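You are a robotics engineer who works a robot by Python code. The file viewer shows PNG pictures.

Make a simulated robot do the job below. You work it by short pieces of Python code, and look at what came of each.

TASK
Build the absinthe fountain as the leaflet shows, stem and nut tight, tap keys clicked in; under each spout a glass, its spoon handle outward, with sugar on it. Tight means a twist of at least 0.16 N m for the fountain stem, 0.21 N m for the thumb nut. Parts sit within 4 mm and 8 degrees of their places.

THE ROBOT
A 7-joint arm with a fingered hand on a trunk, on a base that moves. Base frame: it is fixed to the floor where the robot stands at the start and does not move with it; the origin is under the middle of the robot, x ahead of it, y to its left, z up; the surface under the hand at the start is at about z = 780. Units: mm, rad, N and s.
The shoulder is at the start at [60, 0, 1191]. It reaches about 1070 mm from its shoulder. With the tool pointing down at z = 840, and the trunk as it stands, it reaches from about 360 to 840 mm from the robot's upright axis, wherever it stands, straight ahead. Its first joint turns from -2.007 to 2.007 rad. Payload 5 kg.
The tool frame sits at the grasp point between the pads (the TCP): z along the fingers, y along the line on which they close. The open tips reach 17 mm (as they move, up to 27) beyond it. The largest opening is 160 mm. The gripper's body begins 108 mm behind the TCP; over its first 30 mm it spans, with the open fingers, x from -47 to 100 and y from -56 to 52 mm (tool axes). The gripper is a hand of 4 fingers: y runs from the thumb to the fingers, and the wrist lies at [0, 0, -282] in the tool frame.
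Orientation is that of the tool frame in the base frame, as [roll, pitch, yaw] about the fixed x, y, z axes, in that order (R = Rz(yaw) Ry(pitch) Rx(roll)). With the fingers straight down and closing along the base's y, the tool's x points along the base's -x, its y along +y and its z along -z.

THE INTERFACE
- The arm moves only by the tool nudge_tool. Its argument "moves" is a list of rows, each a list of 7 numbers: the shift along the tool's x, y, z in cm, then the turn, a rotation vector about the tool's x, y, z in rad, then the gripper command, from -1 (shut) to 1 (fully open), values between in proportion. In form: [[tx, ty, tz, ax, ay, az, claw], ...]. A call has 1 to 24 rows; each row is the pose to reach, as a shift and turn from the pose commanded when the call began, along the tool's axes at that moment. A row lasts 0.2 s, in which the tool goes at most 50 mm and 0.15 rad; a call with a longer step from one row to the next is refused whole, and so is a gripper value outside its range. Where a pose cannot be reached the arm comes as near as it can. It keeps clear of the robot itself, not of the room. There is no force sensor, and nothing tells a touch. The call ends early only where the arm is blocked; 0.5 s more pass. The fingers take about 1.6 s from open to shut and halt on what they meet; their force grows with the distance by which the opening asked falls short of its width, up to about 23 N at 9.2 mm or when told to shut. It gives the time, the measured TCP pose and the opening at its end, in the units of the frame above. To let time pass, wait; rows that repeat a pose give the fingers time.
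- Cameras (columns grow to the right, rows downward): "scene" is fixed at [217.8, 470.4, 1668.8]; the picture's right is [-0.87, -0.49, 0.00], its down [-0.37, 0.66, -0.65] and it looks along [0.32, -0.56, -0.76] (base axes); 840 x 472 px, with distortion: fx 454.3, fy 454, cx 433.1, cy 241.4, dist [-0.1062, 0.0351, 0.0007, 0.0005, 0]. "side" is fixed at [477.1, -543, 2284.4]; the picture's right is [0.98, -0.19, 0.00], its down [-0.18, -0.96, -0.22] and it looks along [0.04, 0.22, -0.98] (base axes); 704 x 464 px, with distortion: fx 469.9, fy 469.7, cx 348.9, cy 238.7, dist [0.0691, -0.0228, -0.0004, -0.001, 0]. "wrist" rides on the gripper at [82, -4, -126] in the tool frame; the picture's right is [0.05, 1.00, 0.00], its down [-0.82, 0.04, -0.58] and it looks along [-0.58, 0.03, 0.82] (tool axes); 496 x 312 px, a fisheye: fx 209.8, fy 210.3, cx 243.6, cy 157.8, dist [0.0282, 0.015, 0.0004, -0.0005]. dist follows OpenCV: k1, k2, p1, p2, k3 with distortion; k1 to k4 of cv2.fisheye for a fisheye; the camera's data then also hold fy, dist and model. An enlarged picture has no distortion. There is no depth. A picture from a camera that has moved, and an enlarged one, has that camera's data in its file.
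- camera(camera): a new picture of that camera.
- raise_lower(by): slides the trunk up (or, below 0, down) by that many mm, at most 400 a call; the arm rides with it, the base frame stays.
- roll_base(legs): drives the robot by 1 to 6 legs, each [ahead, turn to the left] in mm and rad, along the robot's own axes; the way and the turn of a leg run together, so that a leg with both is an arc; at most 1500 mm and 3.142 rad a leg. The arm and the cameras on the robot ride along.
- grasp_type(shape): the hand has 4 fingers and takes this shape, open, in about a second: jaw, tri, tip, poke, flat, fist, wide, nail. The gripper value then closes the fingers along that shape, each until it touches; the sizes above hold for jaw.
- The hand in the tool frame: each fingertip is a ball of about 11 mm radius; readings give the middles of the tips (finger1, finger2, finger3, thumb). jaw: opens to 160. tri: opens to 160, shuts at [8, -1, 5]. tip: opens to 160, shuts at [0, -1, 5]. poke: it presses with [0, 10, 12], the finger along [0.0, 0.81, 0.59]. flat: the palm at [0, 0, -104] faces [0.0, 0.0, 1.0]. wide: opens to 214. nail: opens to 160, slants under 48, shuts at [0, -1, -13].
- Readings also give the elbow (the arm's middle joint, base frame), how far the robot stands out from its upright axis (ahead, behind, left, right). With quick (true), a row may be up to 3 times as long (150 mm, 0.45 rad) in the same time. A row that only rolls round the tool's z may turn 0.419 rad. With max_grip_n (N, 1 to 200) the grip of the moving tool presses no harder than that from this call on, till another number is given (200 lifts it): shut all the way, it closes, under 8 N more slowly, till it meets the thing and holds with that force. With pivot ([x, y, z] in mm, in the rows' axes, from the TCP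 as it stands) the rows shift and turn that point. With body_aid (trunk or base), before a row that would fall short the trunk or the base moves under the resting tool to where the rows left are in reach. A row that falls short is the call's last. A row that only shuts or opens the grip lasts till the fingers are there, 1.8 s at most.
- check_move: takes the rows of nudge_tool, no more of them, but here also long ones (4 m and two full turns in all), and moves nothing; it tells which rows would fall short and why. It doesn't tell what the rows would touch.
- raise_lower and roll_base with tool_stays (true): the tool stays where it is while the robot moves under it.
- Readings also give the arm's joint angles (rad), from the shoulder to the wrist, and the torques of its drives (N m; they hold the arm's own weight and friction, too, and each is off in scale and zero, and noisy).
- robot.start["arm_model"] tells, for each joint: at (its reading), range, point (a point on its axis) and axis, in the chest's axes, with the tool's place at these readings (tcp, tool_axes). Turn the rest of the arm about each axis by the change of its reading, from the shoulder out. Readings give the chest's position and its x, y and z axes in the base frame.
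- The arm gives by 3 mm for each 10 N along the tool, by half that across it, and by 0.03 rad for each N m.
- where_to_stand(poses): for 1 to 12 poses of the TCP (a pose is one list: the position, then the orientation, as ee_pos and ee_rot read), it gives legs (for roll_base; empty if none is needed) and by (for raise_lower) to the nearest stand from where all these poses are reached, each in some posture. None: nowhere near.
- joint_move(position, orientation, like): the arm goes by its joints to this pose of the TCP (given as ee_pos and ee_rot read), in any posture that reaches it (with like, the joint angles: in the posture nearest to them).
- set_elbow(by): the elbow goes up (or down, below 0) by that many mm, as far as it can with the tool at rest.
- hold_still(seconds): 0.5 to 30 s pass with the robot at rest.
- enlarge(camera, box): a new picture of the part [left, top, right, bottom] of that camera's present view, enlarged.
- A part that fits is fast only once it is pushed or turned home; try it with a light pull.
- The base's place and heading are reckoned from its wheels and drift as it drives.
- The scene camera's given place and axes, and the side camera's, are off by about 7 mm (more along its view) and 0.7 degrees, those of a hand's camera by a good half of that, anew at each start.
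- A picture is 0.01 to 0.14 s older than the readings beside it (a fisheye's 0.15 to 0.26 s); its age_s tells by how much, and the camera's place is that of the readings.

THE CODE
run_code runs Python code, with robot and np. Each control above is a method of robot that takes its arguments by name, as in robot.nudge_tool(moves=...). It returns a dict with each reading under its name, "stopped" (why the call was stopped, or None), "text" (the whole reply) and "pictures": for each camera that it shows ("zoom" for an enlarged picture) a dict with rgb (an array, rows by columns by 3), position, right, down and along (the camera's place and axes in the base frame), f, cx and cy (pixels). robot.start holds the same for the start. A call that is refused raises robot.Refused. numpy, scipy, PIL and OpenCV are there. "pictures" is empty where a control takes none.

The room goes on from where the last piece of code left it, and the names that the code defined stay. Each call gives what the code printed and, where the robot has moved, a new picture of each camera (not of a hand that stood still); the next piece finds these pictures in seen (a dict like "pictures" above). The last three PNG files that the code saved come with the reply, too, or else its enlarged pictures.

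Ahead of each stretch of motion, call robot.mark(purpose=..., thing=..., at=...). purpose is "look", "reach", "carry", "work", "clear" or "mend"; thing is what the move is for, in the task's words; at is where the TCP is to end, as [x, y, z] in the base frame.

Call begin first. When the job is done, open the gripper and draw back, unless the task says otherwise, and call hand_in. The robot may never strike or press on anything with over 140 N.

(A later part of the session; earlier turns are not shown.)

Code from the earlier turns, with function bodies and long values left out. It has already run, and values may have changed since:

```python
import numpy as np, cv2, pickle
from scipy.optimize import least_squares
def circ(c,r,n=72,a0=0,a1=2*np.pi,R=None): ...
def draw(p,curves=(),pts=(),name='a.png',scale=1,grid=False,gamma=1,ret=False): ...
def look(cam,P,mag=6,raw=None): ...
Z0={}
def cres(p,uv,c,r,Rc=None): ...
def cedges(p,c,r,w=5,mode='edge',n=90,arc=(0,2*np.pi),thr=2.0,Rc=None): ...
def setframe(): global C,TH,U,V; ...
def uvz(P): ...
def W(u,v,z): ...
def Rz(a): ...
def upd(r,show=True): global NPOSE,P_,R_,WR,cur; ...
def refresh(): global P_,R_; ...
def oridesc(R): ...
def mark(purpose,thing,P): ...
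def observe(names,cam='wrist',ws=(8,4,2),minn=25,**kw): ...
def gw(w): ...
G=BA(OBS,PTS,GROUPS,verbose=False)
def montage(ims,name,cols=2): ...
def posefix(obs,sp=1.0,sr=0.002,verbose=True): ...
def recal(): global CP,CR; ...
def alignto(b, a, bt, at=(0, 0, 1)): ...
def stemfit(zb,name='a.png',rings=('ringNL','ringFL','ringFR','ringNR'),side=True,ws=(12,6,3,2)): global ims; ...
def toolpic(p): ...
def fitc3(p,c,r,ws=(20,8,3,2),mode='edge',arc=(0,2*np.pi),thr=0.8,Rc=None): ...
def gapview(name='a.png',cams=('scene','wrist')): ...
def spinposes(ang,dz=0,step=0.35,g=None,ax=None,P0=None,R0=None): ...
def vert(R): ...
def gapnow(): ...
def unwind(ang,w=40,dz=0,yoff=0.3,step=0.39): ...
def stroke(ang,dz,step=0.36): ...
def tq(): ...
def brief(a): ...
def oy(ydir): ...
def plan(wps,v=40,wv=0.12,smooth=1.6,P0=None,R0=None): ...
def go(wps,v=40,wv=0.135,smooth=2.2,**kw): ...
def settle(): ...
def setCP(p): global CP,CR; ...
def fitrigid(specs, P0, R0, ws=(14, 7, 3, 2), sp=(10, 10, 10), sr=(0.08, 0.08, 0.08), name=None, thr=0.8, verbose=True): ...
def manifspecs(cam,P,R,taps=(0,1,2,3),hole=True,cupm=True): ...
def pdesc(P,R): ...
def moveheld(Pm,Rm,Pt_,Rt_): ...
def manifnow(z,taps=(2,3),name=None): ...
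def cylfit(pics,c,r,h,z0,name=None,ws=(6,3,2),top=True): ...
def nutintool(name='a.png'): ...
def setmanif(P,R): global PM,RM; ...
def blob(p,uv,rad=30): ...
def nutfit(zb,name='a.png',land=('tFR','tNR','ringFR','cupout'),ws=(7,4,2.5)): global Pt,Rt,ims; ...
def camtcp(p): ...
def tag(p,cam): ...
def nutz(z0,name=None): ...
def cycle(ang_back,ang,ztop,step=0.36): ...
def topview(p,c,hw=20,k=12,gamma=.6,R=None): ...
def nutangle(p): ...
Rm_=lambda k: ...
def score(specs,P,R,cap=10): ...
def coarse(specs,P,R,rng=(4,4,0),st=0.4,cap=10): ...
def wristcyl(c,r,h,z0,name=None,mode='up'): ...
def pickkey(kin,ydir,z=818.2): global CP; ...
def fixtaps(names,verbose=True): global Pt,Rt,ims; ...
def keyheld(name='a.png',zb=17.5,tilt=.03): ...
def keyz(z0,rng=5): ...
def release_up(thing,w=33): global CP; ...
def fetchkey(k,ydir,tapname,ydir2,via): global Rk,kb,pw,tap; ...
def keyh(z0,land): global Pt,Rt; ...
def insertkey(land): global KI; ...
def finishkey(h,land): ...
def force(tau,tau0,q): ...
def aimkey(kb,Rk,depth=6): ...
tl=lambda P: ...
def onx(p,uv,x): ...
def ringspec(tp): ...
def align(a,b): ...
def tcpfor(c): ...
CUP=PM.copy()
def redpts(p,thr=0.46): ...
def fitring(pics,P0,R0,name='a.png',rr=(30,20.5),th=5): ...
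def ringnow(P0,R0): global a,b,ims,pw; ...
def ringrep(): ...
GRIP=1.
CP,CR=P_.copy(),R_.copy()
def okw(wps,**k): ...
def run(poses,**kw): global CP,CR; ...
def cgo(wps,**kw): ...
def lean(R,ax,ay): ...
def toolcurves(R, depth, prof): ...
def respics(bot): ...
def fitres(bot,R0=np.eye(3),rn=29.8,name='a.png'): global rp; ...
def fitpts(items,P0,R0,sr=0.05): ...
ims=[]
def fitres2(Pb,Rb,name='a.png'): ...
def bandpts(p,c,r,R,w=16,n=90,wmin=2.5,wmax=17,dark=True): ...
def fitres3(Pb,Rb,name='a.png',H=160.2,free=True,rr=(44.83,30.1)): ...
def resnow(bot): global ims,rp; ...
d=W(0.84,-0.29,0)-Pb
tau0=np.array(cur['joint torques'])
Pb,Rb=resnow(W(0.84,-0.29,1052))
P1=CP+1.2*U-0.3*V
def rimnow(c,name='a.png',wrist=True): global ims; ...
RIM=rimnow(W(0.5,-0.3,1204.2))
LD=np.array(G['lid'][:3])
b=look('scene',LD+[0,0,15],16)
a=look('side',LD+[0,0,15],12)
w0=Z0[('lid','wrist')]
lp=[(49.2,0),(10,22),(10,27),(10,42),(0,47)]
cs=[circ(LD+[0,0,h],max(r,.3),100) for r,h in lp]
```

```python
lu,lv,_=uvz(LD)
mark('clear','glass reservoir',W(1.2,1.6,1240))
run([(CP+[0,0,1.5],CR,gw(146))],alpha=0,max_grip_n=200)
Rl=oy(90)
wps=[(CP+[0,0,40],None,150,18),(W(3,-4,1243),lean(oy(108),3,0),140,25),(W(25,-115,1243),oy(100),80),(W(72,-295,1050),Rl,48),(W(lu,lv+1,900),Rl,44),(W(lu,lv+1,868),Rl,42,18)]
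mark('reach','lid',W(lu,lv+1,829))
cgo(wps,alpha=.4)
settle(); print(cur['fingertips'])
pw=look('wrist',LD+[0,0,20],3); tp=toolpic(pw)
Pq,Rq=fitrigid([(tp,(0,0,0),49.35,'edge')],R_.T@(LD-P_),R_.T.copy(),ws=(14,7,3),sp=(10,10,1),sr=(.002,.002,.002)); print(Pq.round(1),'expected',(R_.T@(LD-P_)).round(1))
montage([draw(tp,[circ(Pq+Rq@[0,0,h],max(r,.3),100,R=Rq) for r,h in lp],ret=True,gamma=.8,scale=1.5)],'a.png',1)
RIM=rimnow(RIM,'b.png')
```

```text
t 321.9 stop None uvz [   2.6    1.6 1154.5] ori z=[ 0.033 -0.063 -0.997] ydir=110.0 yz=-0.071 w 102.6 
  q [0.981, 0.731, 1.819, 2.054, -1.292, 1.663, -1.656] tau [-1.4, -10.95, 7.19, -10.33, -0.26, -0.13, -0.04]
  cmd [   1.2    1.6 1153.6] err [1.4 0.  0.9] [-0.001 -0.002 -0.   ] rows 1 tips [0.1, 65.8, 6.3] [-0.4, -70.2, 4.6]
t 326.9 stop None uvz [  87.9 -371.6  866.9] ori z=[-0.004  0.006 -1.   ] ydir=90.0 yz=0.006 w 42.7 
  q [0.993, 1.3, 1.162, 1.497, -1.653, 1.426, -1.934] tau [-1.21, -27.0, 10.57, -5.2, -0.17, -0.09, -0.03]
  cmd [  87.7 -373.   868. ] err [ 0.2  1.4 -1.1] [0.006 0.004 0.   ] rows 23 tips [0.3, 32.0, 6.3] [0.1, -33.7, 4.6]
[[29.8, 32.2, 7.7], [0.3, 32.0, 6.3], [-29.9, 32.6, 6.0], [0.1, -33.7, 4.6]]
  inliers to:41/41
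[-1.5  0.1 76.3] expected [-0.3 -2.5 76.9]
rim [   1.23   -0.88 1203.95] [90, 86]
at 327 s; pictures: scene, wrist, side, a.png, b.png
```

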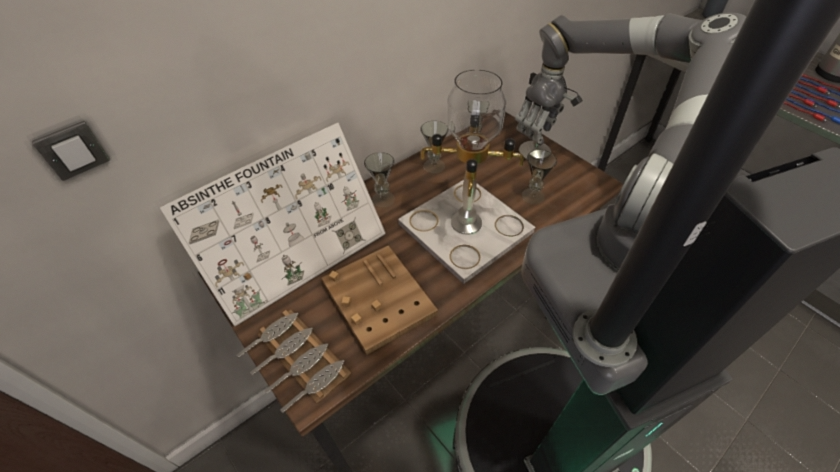

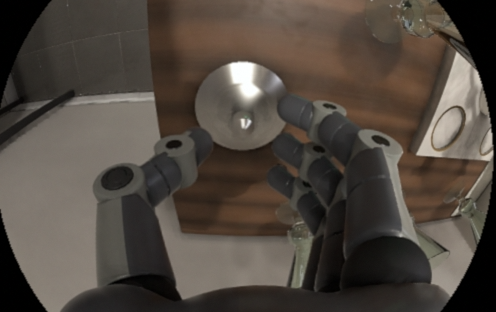

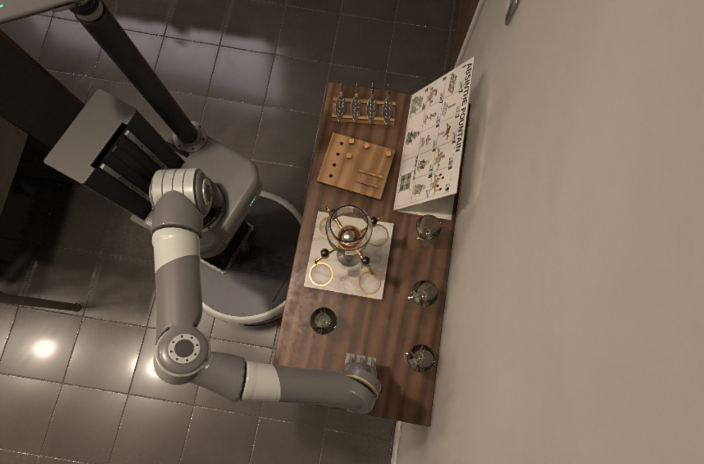

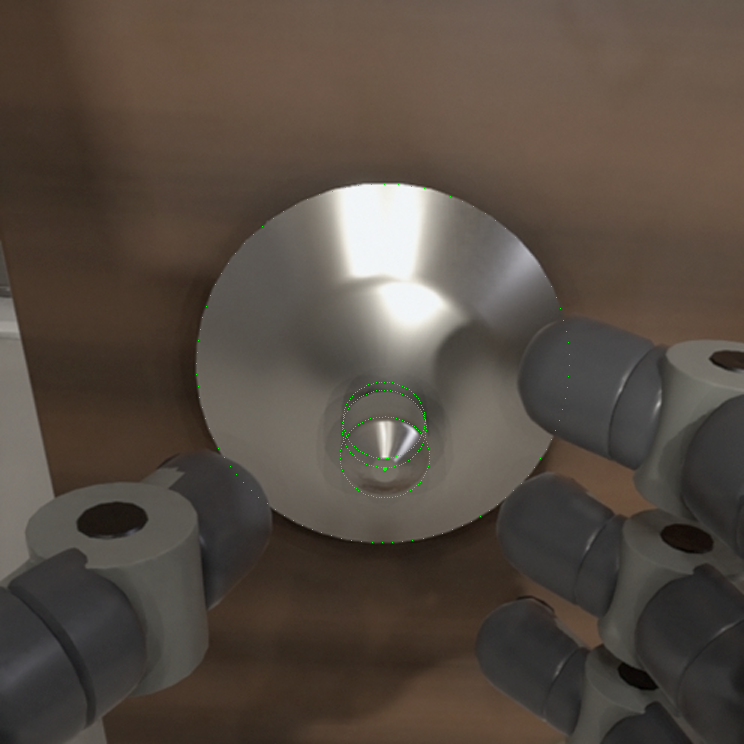

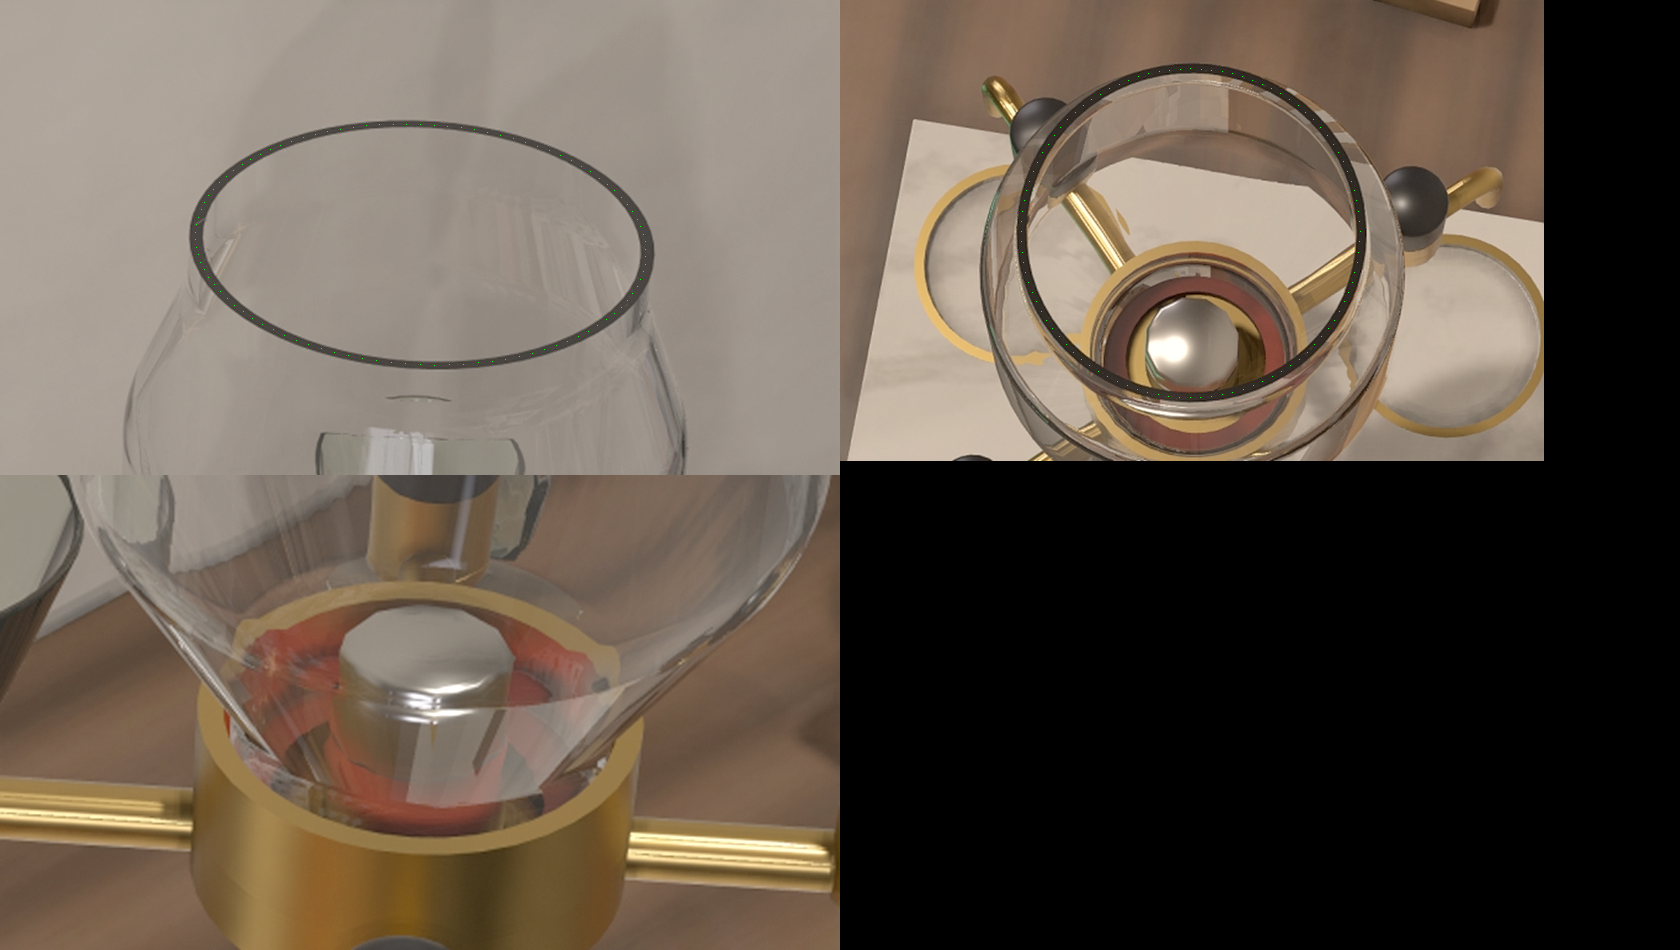

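```python
Pn=CP+R_@np.array([-1.4,1.0,0])+[0,0,-37.6]
cgo([(Pn,Rl,38,11)],alpha=.3)
run([(CP,CR,gw(4))],alpha=0,max_grip_n=14)
print(cur['fingertips'])
mark('carry','lid',W(1.2,0,1236))
cgo([(CP+[0,0,40],None,None,12)])
settle(); print(cur['width'],cur['fingertips'])
pw=look('wrist',P_+[0,0,-30],2.6); tp=toolpic(pw)
Pq,Rq=fitrigid([(tp,(0,0,0),49.35,'edge')],np.array([0,-1,38.7]),R_.T.copy(),ws=(14,7,3),sp=(10,10,5),sr=(.05,.05,.002)); print(Pq.round(1),Rq[:,2].round(3))
b=look('scene',P_+[0,0,-30],10)
montage([draw(tp,[circ(Pq+Rq@[0,0,h],max(r,.3),100,R=Rq) for r,h in lp],ret=True,gamma=.8,scale=1.5),draw(b,[],ret=True)],'a.png',2)
```

```text
t 329.0 stop None uvz [  89.3 -371.4  831.7] ori z=[ 0.004 -0.003 -1.   ] ydir=90.1 yz=-0.003 w 38.3 
  q [0.977, 1.351, 1.133, 1.484, -1.682, 1.375, -1.901] tau [-2.37, -26.07, 10.12, -5.27, -0.15, -0.23, -0.07]
  cmd [  89.2 -371.4  830. ] err [0.1 0.1 1.7] [-0.003 -0.004  0.001] rows 6 tips [0.2, 29.1, 5.6] [0.3, -31.8, 4.0]
t 330.5 stop None uvz [  89.4 -371.5  831.5] ori z=[ 0.004 -0.001 -1.   ] ydir=90.1 yz=-0.001 w 13.7 
  q [0.977, 1.351, 1.133, 1.484, -1.682, 1.375, -1.902] tau [-1.53, -26.72, 10.49, -5.35, 0.15, 0.02, -0.11]
  cmd [  89.2 -371.4  830.5] err [ 0.1 -0.   1. ] [ 0.    -0.003  0.001] rows 1 tips [-0.4, 19.6, 6.7] [0.2, -20.2, 3.5]
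[[30.4, 13.3, 5.6], [-0.4, 19.6, 6.7], [-29.5, 13.2, 5.3], [0.2, -20.2, 3.5]]
t 332.2 stop None uvz [  88.9 -372.5  870.3] ori z=[ 0.004 -0.001 -1.   ] ydir=90.1 yz=-0.001 w 10.1 
  q [0.995, 1.295, 1.169, 1.501, -1.656, 1.426, -1.929] tau [-1.13, -27.44, 10.67, -5.79, -0.22, -0.04, -0.17]
  cmd [  89.2 -371.4  870.5] err [-0.3 -1.1 -0.2] [ 0.    -0.003  0.001] rows 6 tips [-0.2, 21.4, 7.8] [0.2, -16.1, 3.6]
9.7 [[29.9, 8.1, 3.8], [-0.2, 21.4, 7.8], [-30.1, 8.2, 3.9], [0.2, -16.1, 3.6]]
  inliers to:33/37
[ 1.7 -0.6 39.4] [ 0.005  0.128 -0.992]
at 333 s; pictures: scene, wrist, side, a.png
```

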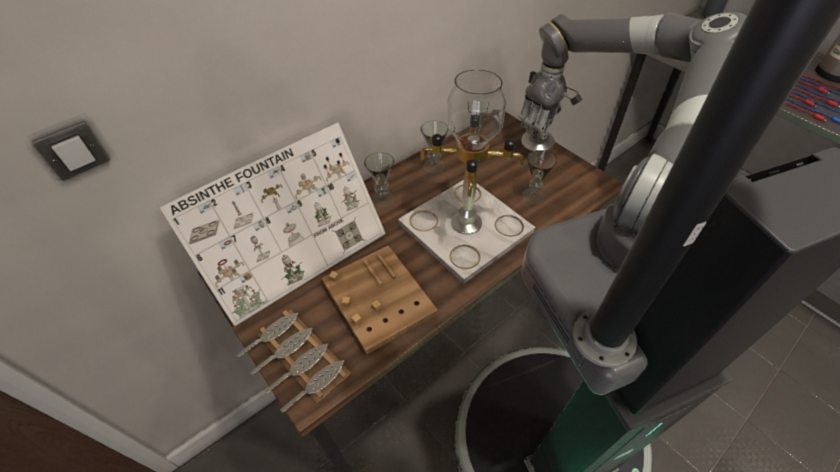

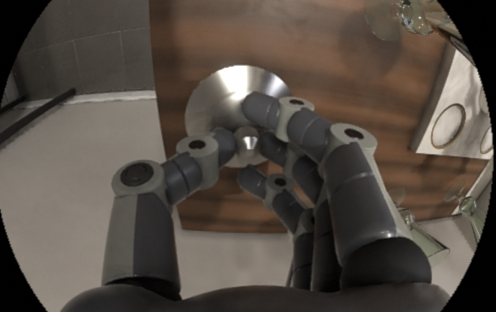

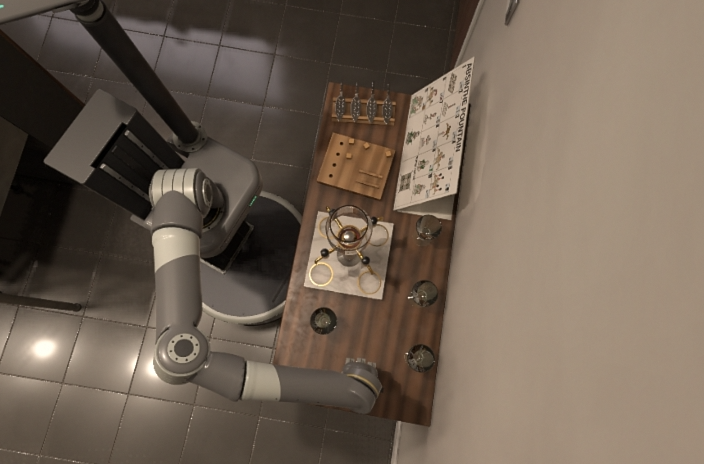

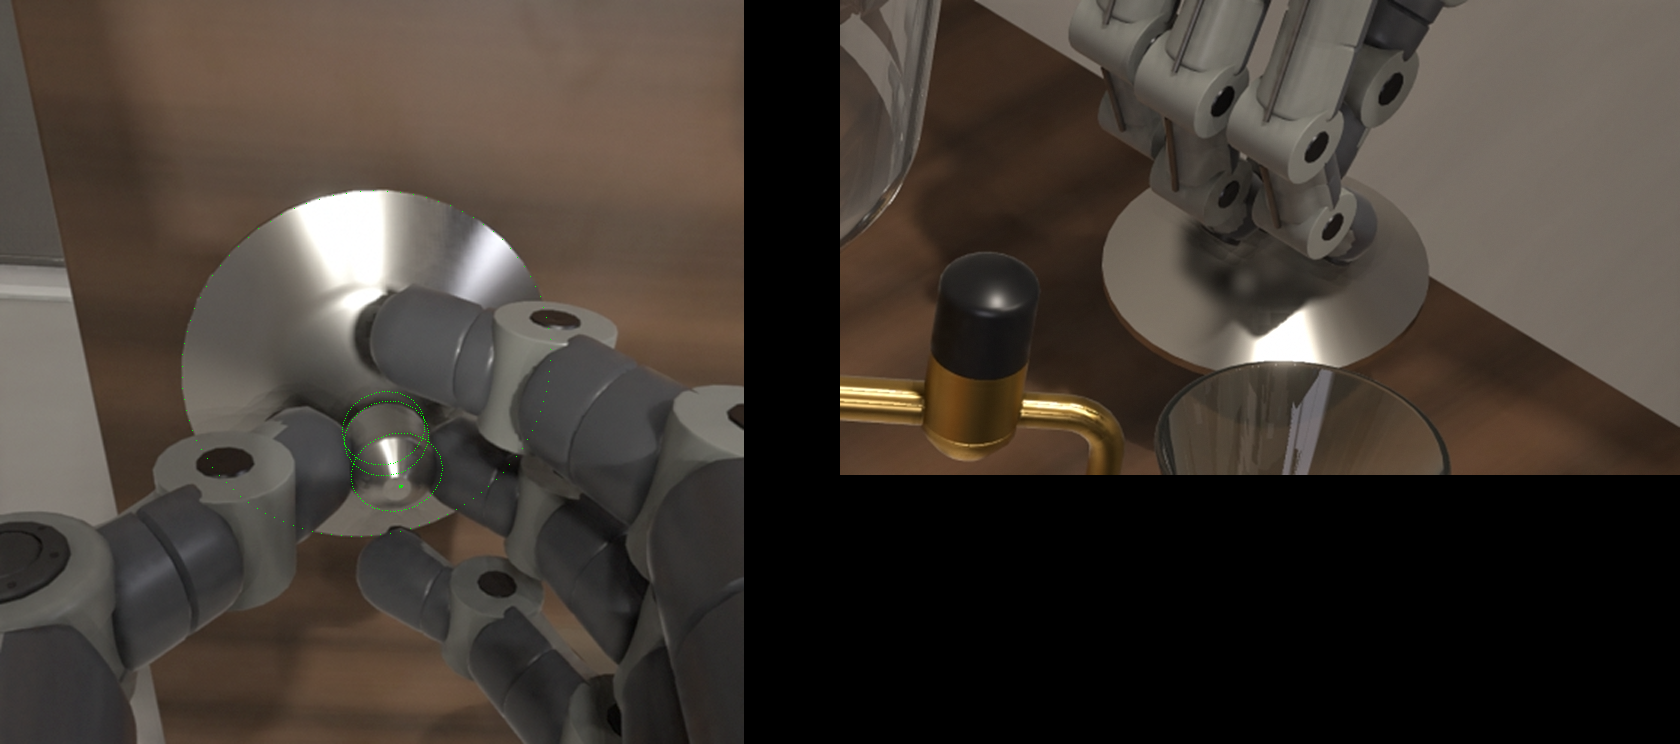

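```python
Rw=R_@Rq; RLd=align(Rw[:,2],[0,0,1])@R_; print(oridesc(RLd))
def tcpl(c): return np.array(c)-RLd@Pq
ru_,rv_,_=uvz(RIM)
wps=[(tcpl(W(80,-350,960)),RLd,None),(tcpl(W(40,-210,1215)),RLd,None),(tcpl(W(12,-80,1245)),RLd,None),(tcpl(W(ru_,rv_,1238)),RLd,None,22),(tcpl(W(ru_,rv_,1222)),RLd,None,7)]
cgo(wps,alpha=.2)
settle(); print(cur['fingertips'])
c=W(ru_,rv_,1222)
def lidnow(c,R0=np.eye(3)):
    global b,a,pw
    b=look('scene',c-[0,0,5],9); a=look('side',c,9); pw=look('wrist',c,2.8)
    P,R=fitrigid([(b,(0,0,0),49.35,'edge',(100,260)),(a,(0,0,0),49.35,'edge'),(pw,(0,0,0),49.35,'edge')],c,R0,ws=(16,8,3,2),sp=(10,10,10),sr=(.1,.1,.01))
    print('lid',uvz(P).round(2),(Rz(-TH)@R[:,2]).round(3),'rim',uvz(RIM).round(2))
    montage([draw(q,[circ(P,49.35,100,R=R),circ(RIM,44.8,100)],ret=True,gamma=.8,scale=1.1) for q in (b,a,pw)],'a.png',2); return P,R
PL,RL=lidnow(c)
```

```text
z=[-0.005  0.128 -0.992] ydir=90.0 yz=0.128
t 337.8 stop None uvz [   5.1   -5.7 1262.8] ori z=[-0.009  0.125 -0.992] ydir=90.1 yz=0.125 w 8.4 
  q [1.117, 0.654, 1.901, 1.803, -1.084, 1.847, -1.642] tau [-1.8, -9.3, 6.31, -12.05, 0.11, 0.03, -0.11]
  cmd [   3.2   -5.3 1261.1] err [ 2.  -0.4  1.7] [-0.002  0.004  0.001] rows 23 tips [0.3, 19.9, 7.4] [1.0, -18.0, 4.0]
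[[29.9, 8.1, 3.8], [0.3, 19.9, 7.4], [-30.1, 8.2, 3.9], [1.0, -18.0, 4.0]]
  inliers sc:19/24 si:7/13 wr:24/30
lid [   2.81   -2.02 1221.41] [-0.032 -0.048  0.998] rim [   1.23   -0.88 1203.95]
at 338 s; pictures: scene, wrist, side, a.png
```

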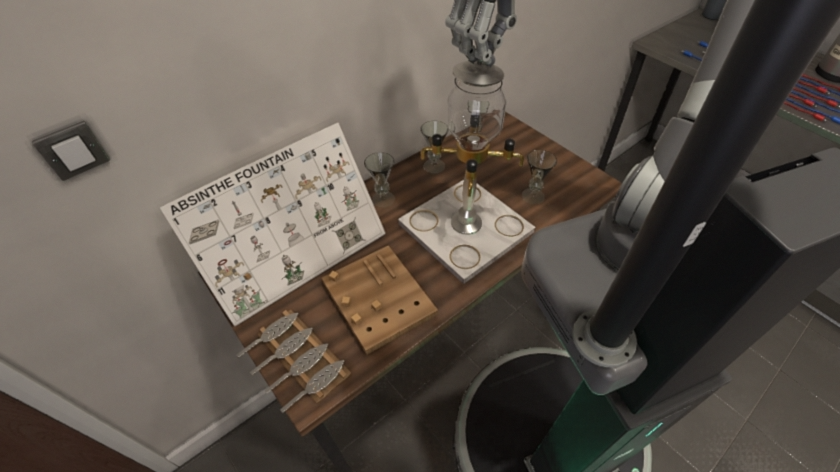

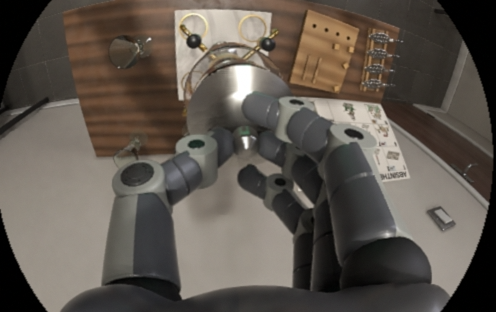

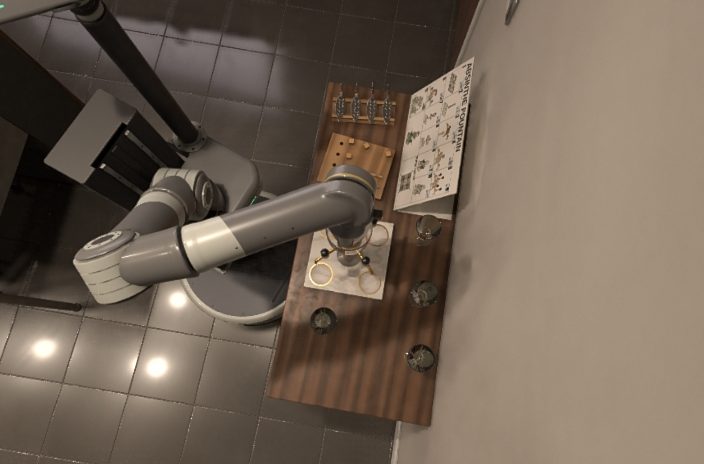

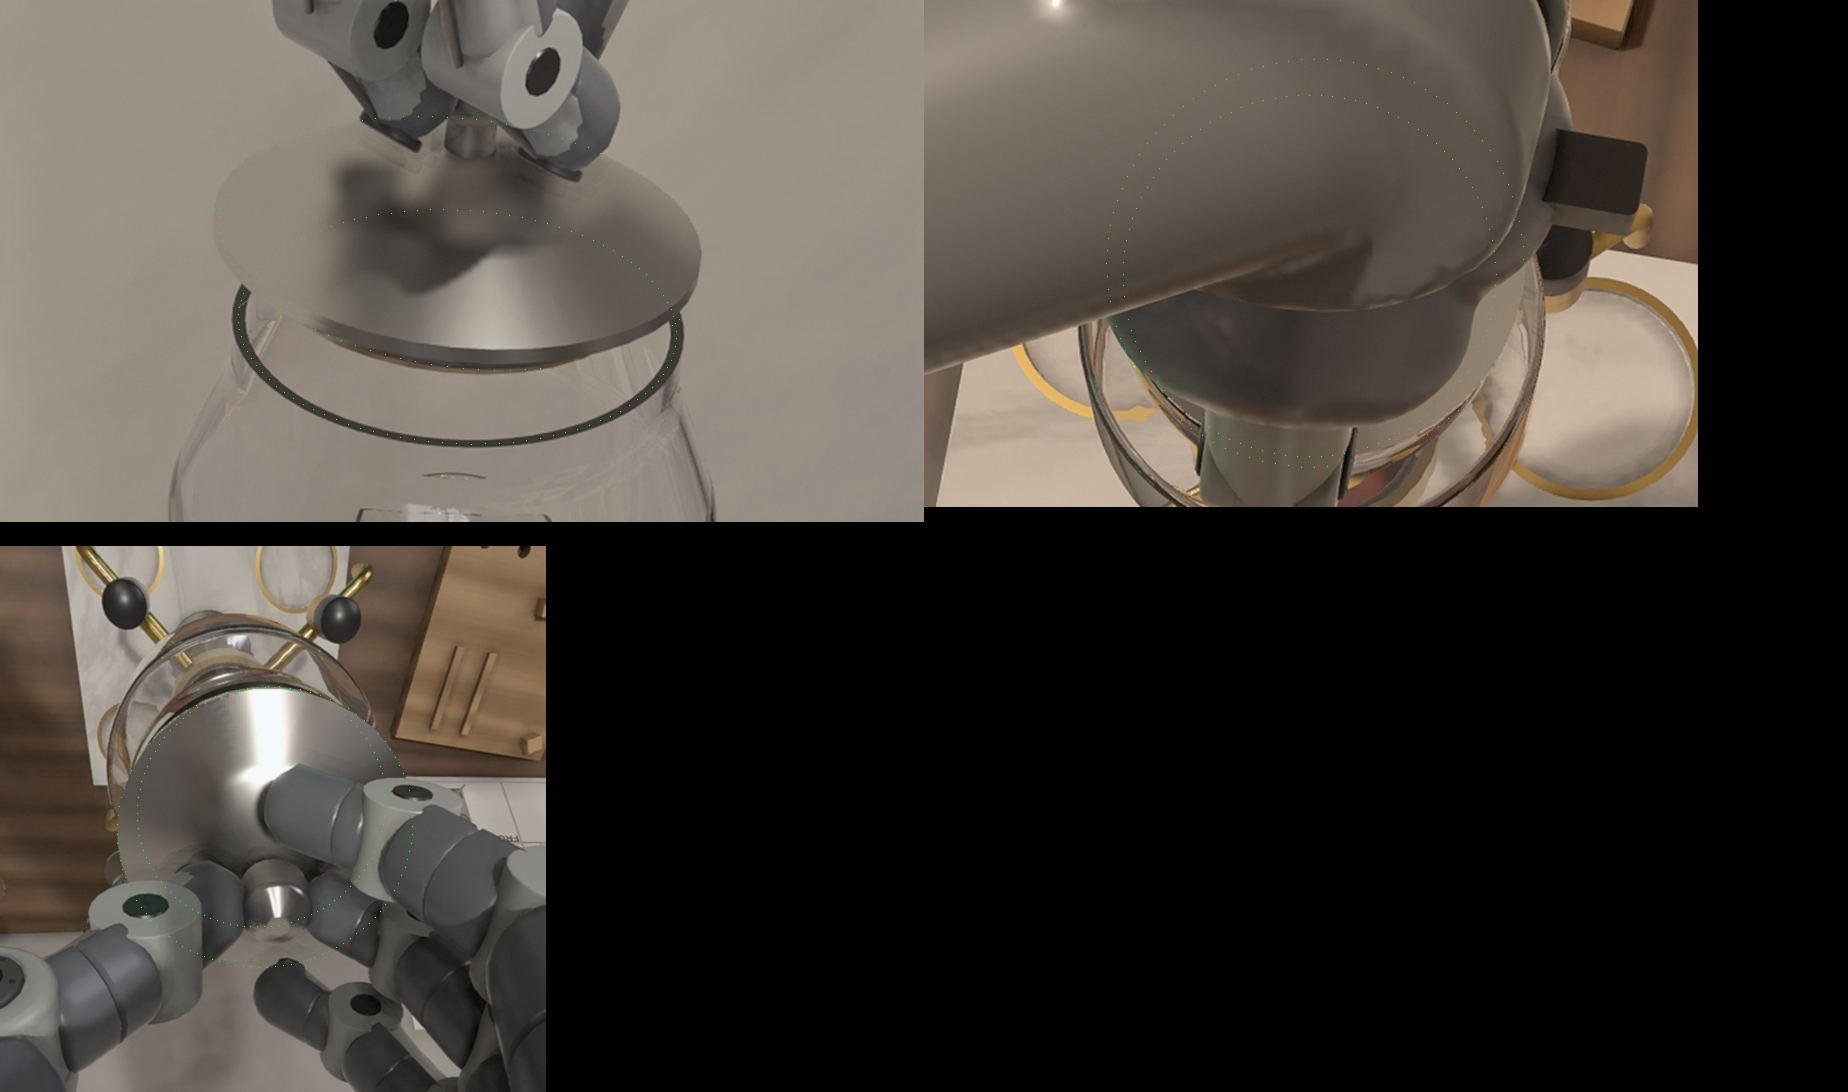

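```python
it=[(b,(0,0,0),49.35,np.array([(702,258),(680,302),(620,333),(540,348),(470,349),(400,342),(330,322),(214,220),(660,185)])/1.1)]
En=cedges(pw,PL,49.35,5,'edge',48,(0,2*np.pi),0.8,RL); e=cres(pw,En,PL,49.35,RL); En=En[abs(e)<1.2]
it.append((pw,(0,0,0),49.35,En[::2]))
PL,RL=fitpts(it,PL,np.eye(3),sr=.2); print(uvz(PL).round(2),(Rz(-TH)@RL[:,2]).round(3))
def lidfine(PL,RL):
    P,R=fitrigid([(b,(0,0,0),49.35,'edge'),(a,(0,0,0),49.35,'edge'),(pw,(0,0,0),49.35,'edge')],PL,RL,ws=(5,3,2),sp=(10,10,10),sr=(.1,.1,.01),thr=.4)
    print('lid',uvz(P).round(2),(Rz(-TH)@R[:,2]).round(3),'rim',uvz(RIM).round(2))
    montage([draw(q,[circ(P,49.35,100,R=R),circ(P+R@[0,0,-10],42,100,R=R),circ(RIM,44.8,100)],ret=True,gamma=.8,scale=1.1) for q in (b,a,pw)],'a.png',2); return P,R
PL,RL=lidfine(PL,RL)
```

```text
res [ 3.8  0.2  0.1  0.4  0.4 -0.8  0.2 -3.3  0.3 -0.2  0.5  0.8 -0.3 -1.7 -1.9 -3.1 -0.2 -0.9 -0.1 -2.5  0.4  0. ]
[   2.97   -1.94 1222.63] [ 0.026 -0.066  0.997]
  inliers sc:22/29 si:13/22 wr:26/34
lid [   2.69   -2.24 1222.81] [ 0.022 -0.073  0.997] rim [   1.23   -0.88 1203.95]
at 338 s; pictures: a.png
```

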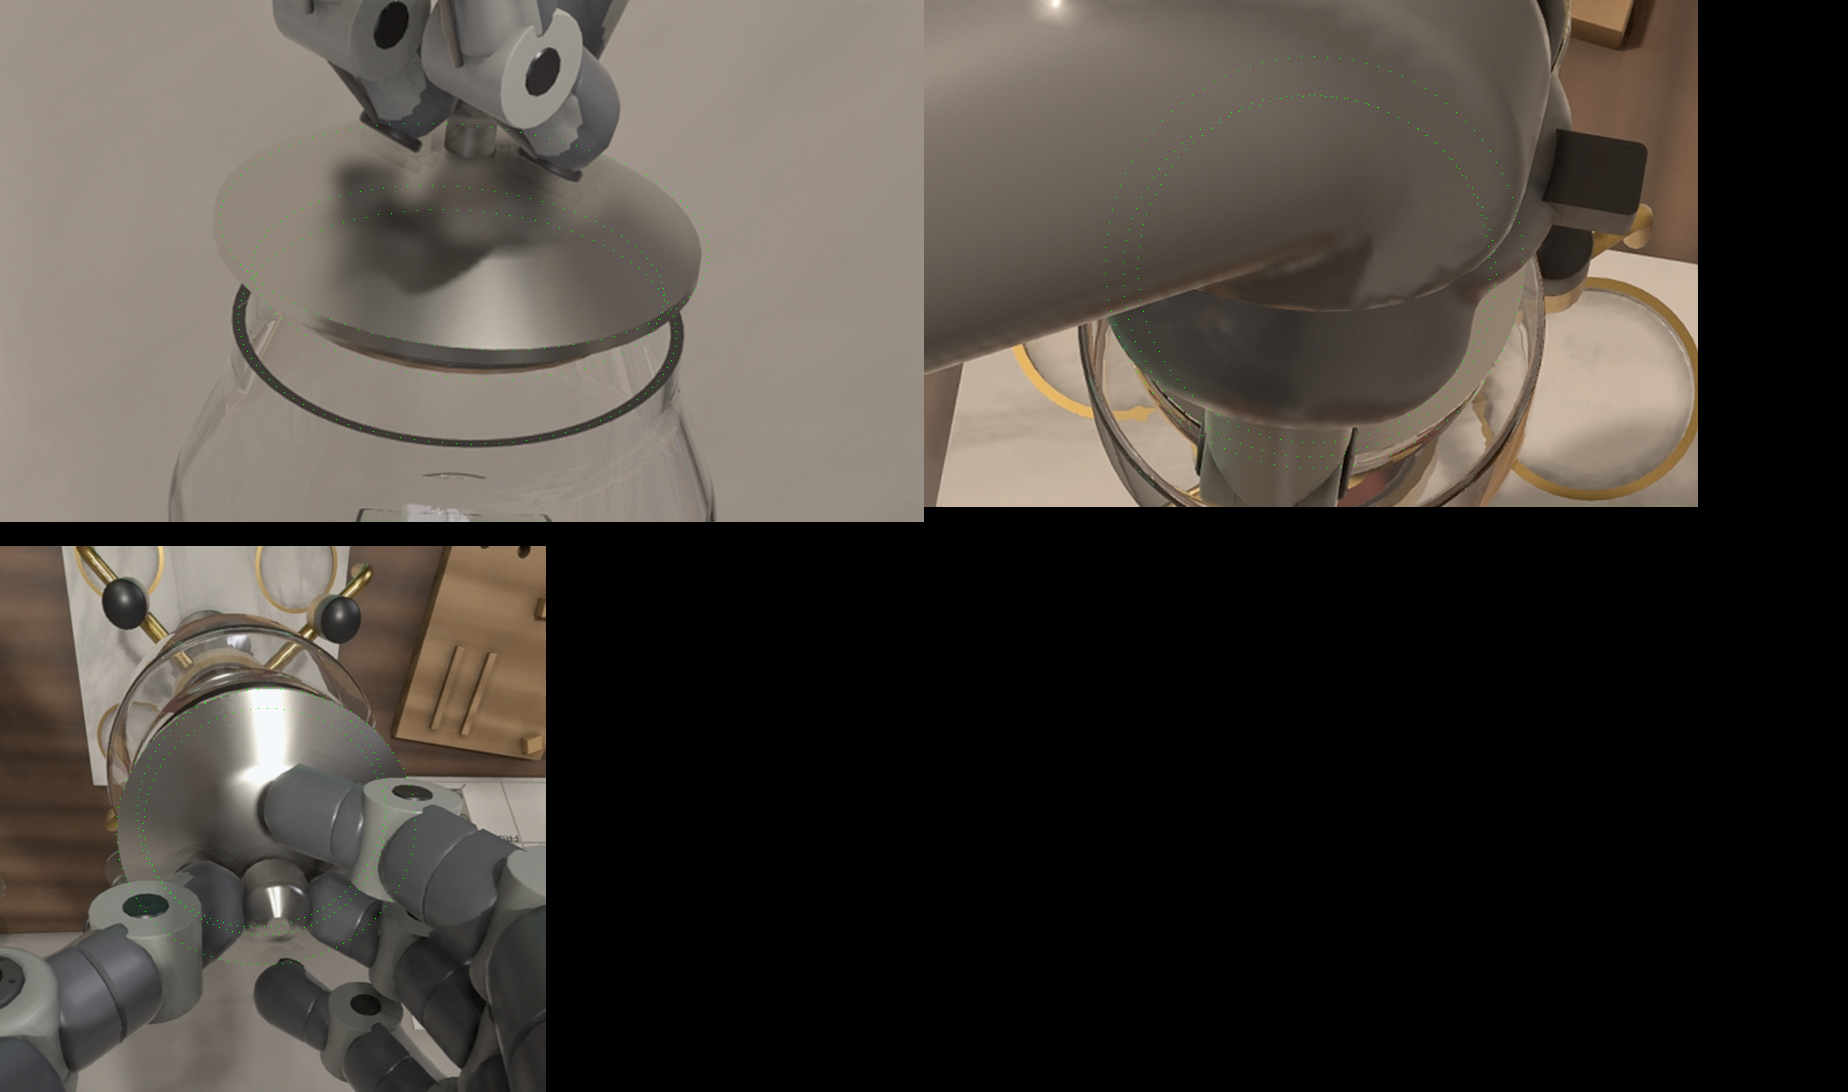

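```python
ims=[]; o=observe(['ringNL','ringNR','gD'],ws=(14,7,2.5),minn=25,thr=1); o=[x for x in o if x[1]['rms']<.35 and abs(x[1]['r']-G[x[0]][3])<.6]; posefix(o,sp=1.5,sr=.001)
pw=look('wrist',PL,2.8)
En=cedges(pw,PL,49.35,7,'edge',48,(0,2*np.pi),0.8,RL)
it=[(b,(0,0,0),49.35,np.array([(702,258),(702,256),(620,333),(540,348),(470,349),(400,342),(330,322),(213,222),(213,220),(660,183)])/1.1)]
P1,R1=fitrigid([(pw,(0,0,0),49.35,'edge')],PL,RL,ws=(7,4,2),sp=(10,10,10),sr=(.1,.1,.01),thr=.4); print('wrist only',uvz(P1).round(2),(Rz(-TH)@R1[:,2]).round(3))
En=cedges(pw,P1,49.35,2,'edge',48,(0,2*np.pi),0.8,R1); e=cres(pw,En,P1,49.35,R1); it.append((pw,(0,0,0),49.35,En[abs(e)<.8][::2]))
PL,RL=fitpts(it,PL,np.eye(3),sr=.2); print(uvz(PL).round(2),(Rz(-TH)@RL[:,2]).round(3))
montage([draw(q,[circ(PL,49.35,100,R=RL),circ(PL+RL@[0,0,-10],42,100,R=RL),circ(RIM,44.8,100)],ret=True,gamma=.8,scale=1.1) for q in (b,a,pw)],'a.png',2)
```

```text
ringNL wrist d [-1.1 -1.8] dr -0.05 83 0.17
ringNR wrist d [-1.5 -1.1] dr 0.13 64 0.48
gD wrist d [-1.3 -1. ] dr -0.31 80 0.35
posefix p209 [ 1.8  0.5  0.1 -0.1  0.4  0.3] rms 0.2
  inliers wr:25/34
wrist only [   3.1    -0.46 1222.17] [-0.006 -0.082  0.997]
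res [ 0.1  0.3 -0.9  0.2  0.6 -0.5  0.5 -0.4 -0.2 -1.  -0.   1.2  0.9  0.  -1.  -0.8  0.3  0.6  1.3  0.6  0.1  0.3 -0. ]
[   2.76   -0.43 1223.86] [ 0.014 -0.063  0.998]
at 338 s; pictures: a.png
```

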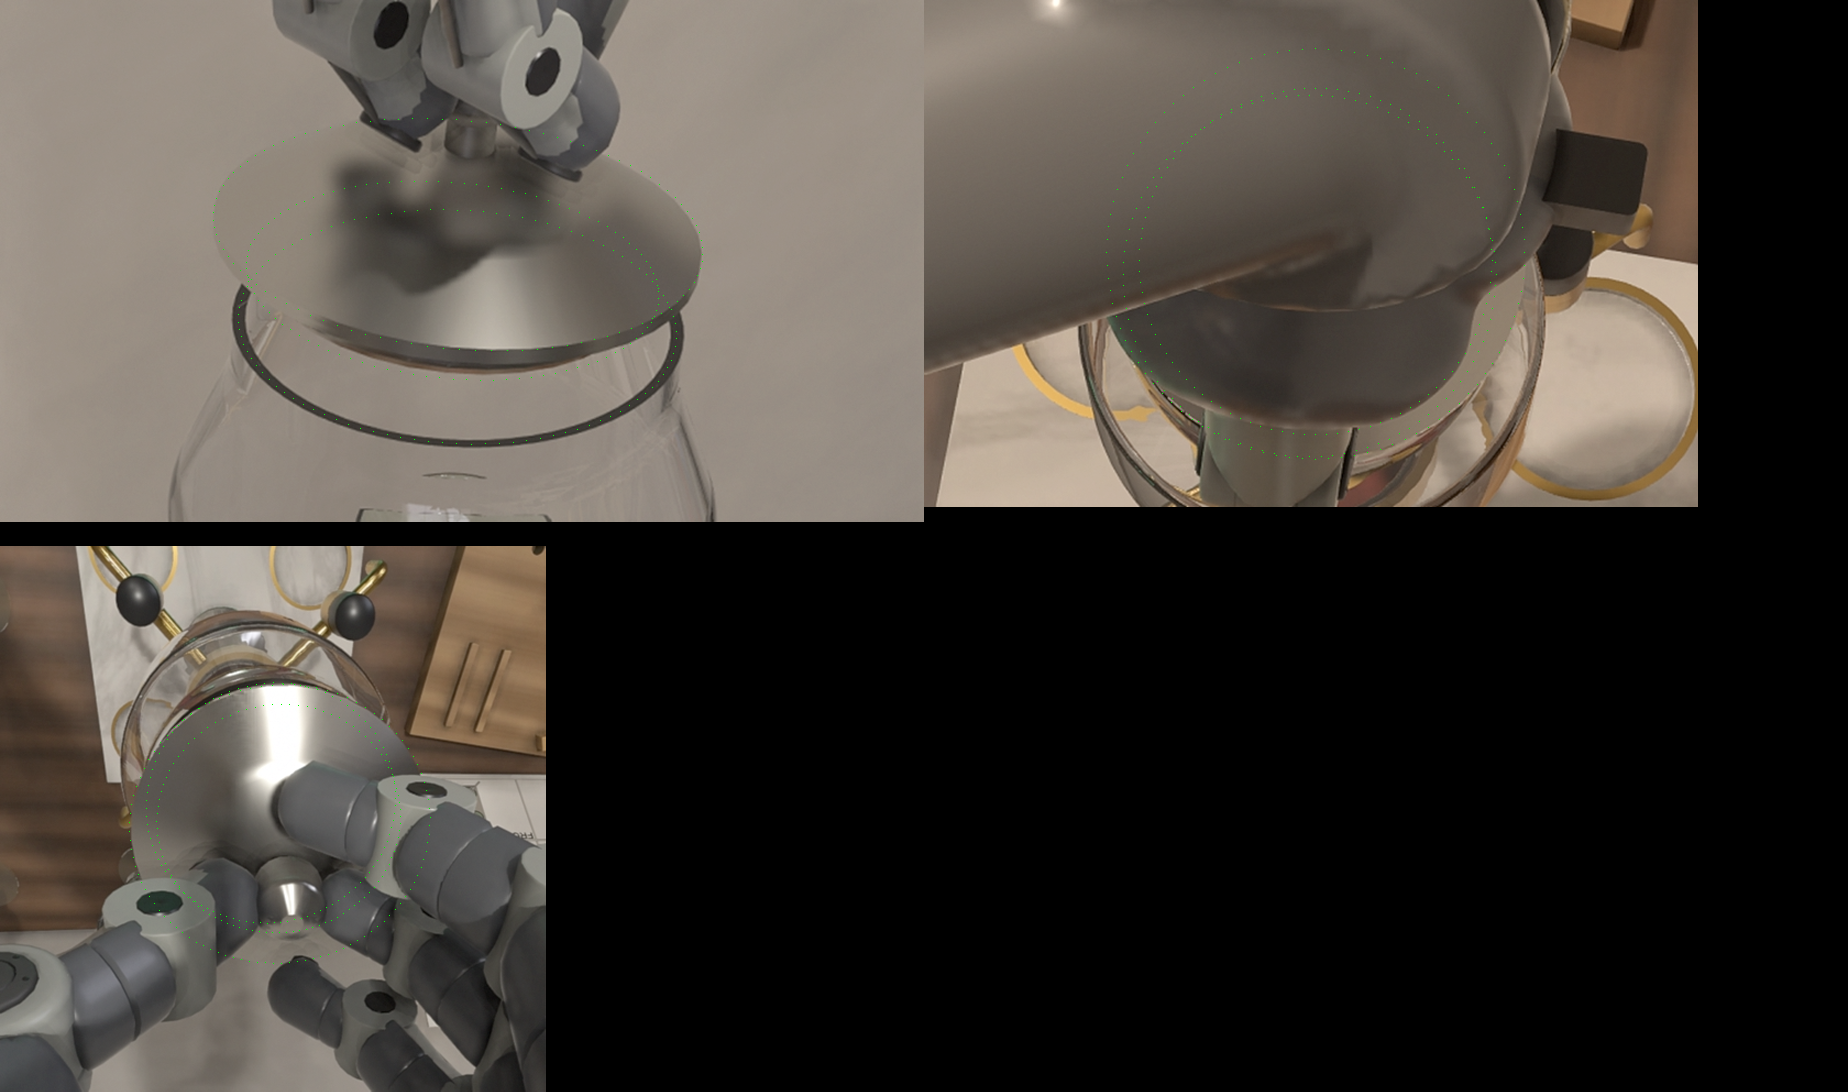

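```python
Pn,Rn=moveheld(PL,RL,W(ru_,rv_,1206.6),align(RL[:,2],[0,0,1])@RL)
tau0=np.array(cur['joint torques'])
cgo([(Pn+[0,0,10],Rn,None,5),(Pn,Rn,None,3.5)],alpha=0)
print(force(np.array(cur['joint torques']),tau0,np.array(cur['joint angles'])))
settle()
c=W(ru_,rv_,1207)
b=look('scene',c-[0,0,5],9); a=look('side',c,9); pw=look('wrist',c,2.8)
montage([draw(q,[circ(c,49.35,100),circ(RIM,44.8,100)],ret=True,gamma=.8,scale=1.1) for q in (b,a,pw)],'a.png',2)
```

```text
t 340.0 stop None uvz [   1.6   -2.3 1245. ] ori z=[ 0.009  0.061 -0.998] ydir=90.2 yz=0.061 w 8.4 
  q [1.119, 0.63, 1.908, 1.862, -1.103, 1.796, -1.583] tau [-1.94, -8.82, 5.91, -11.71, -0.06, 0.02, -0.01]
  cmd [   1.5   -3.5 1244.5] err [0.1 1.2 0.5] [-0.003 -0.001  0.001] rows 7 tips [0.3, 19.9, 7.4] [1.0, -18.0, 4.0]
[-0.249 -0.428 -1.459]
at 340 s; pictures: scene, wrist, side, a.png
```

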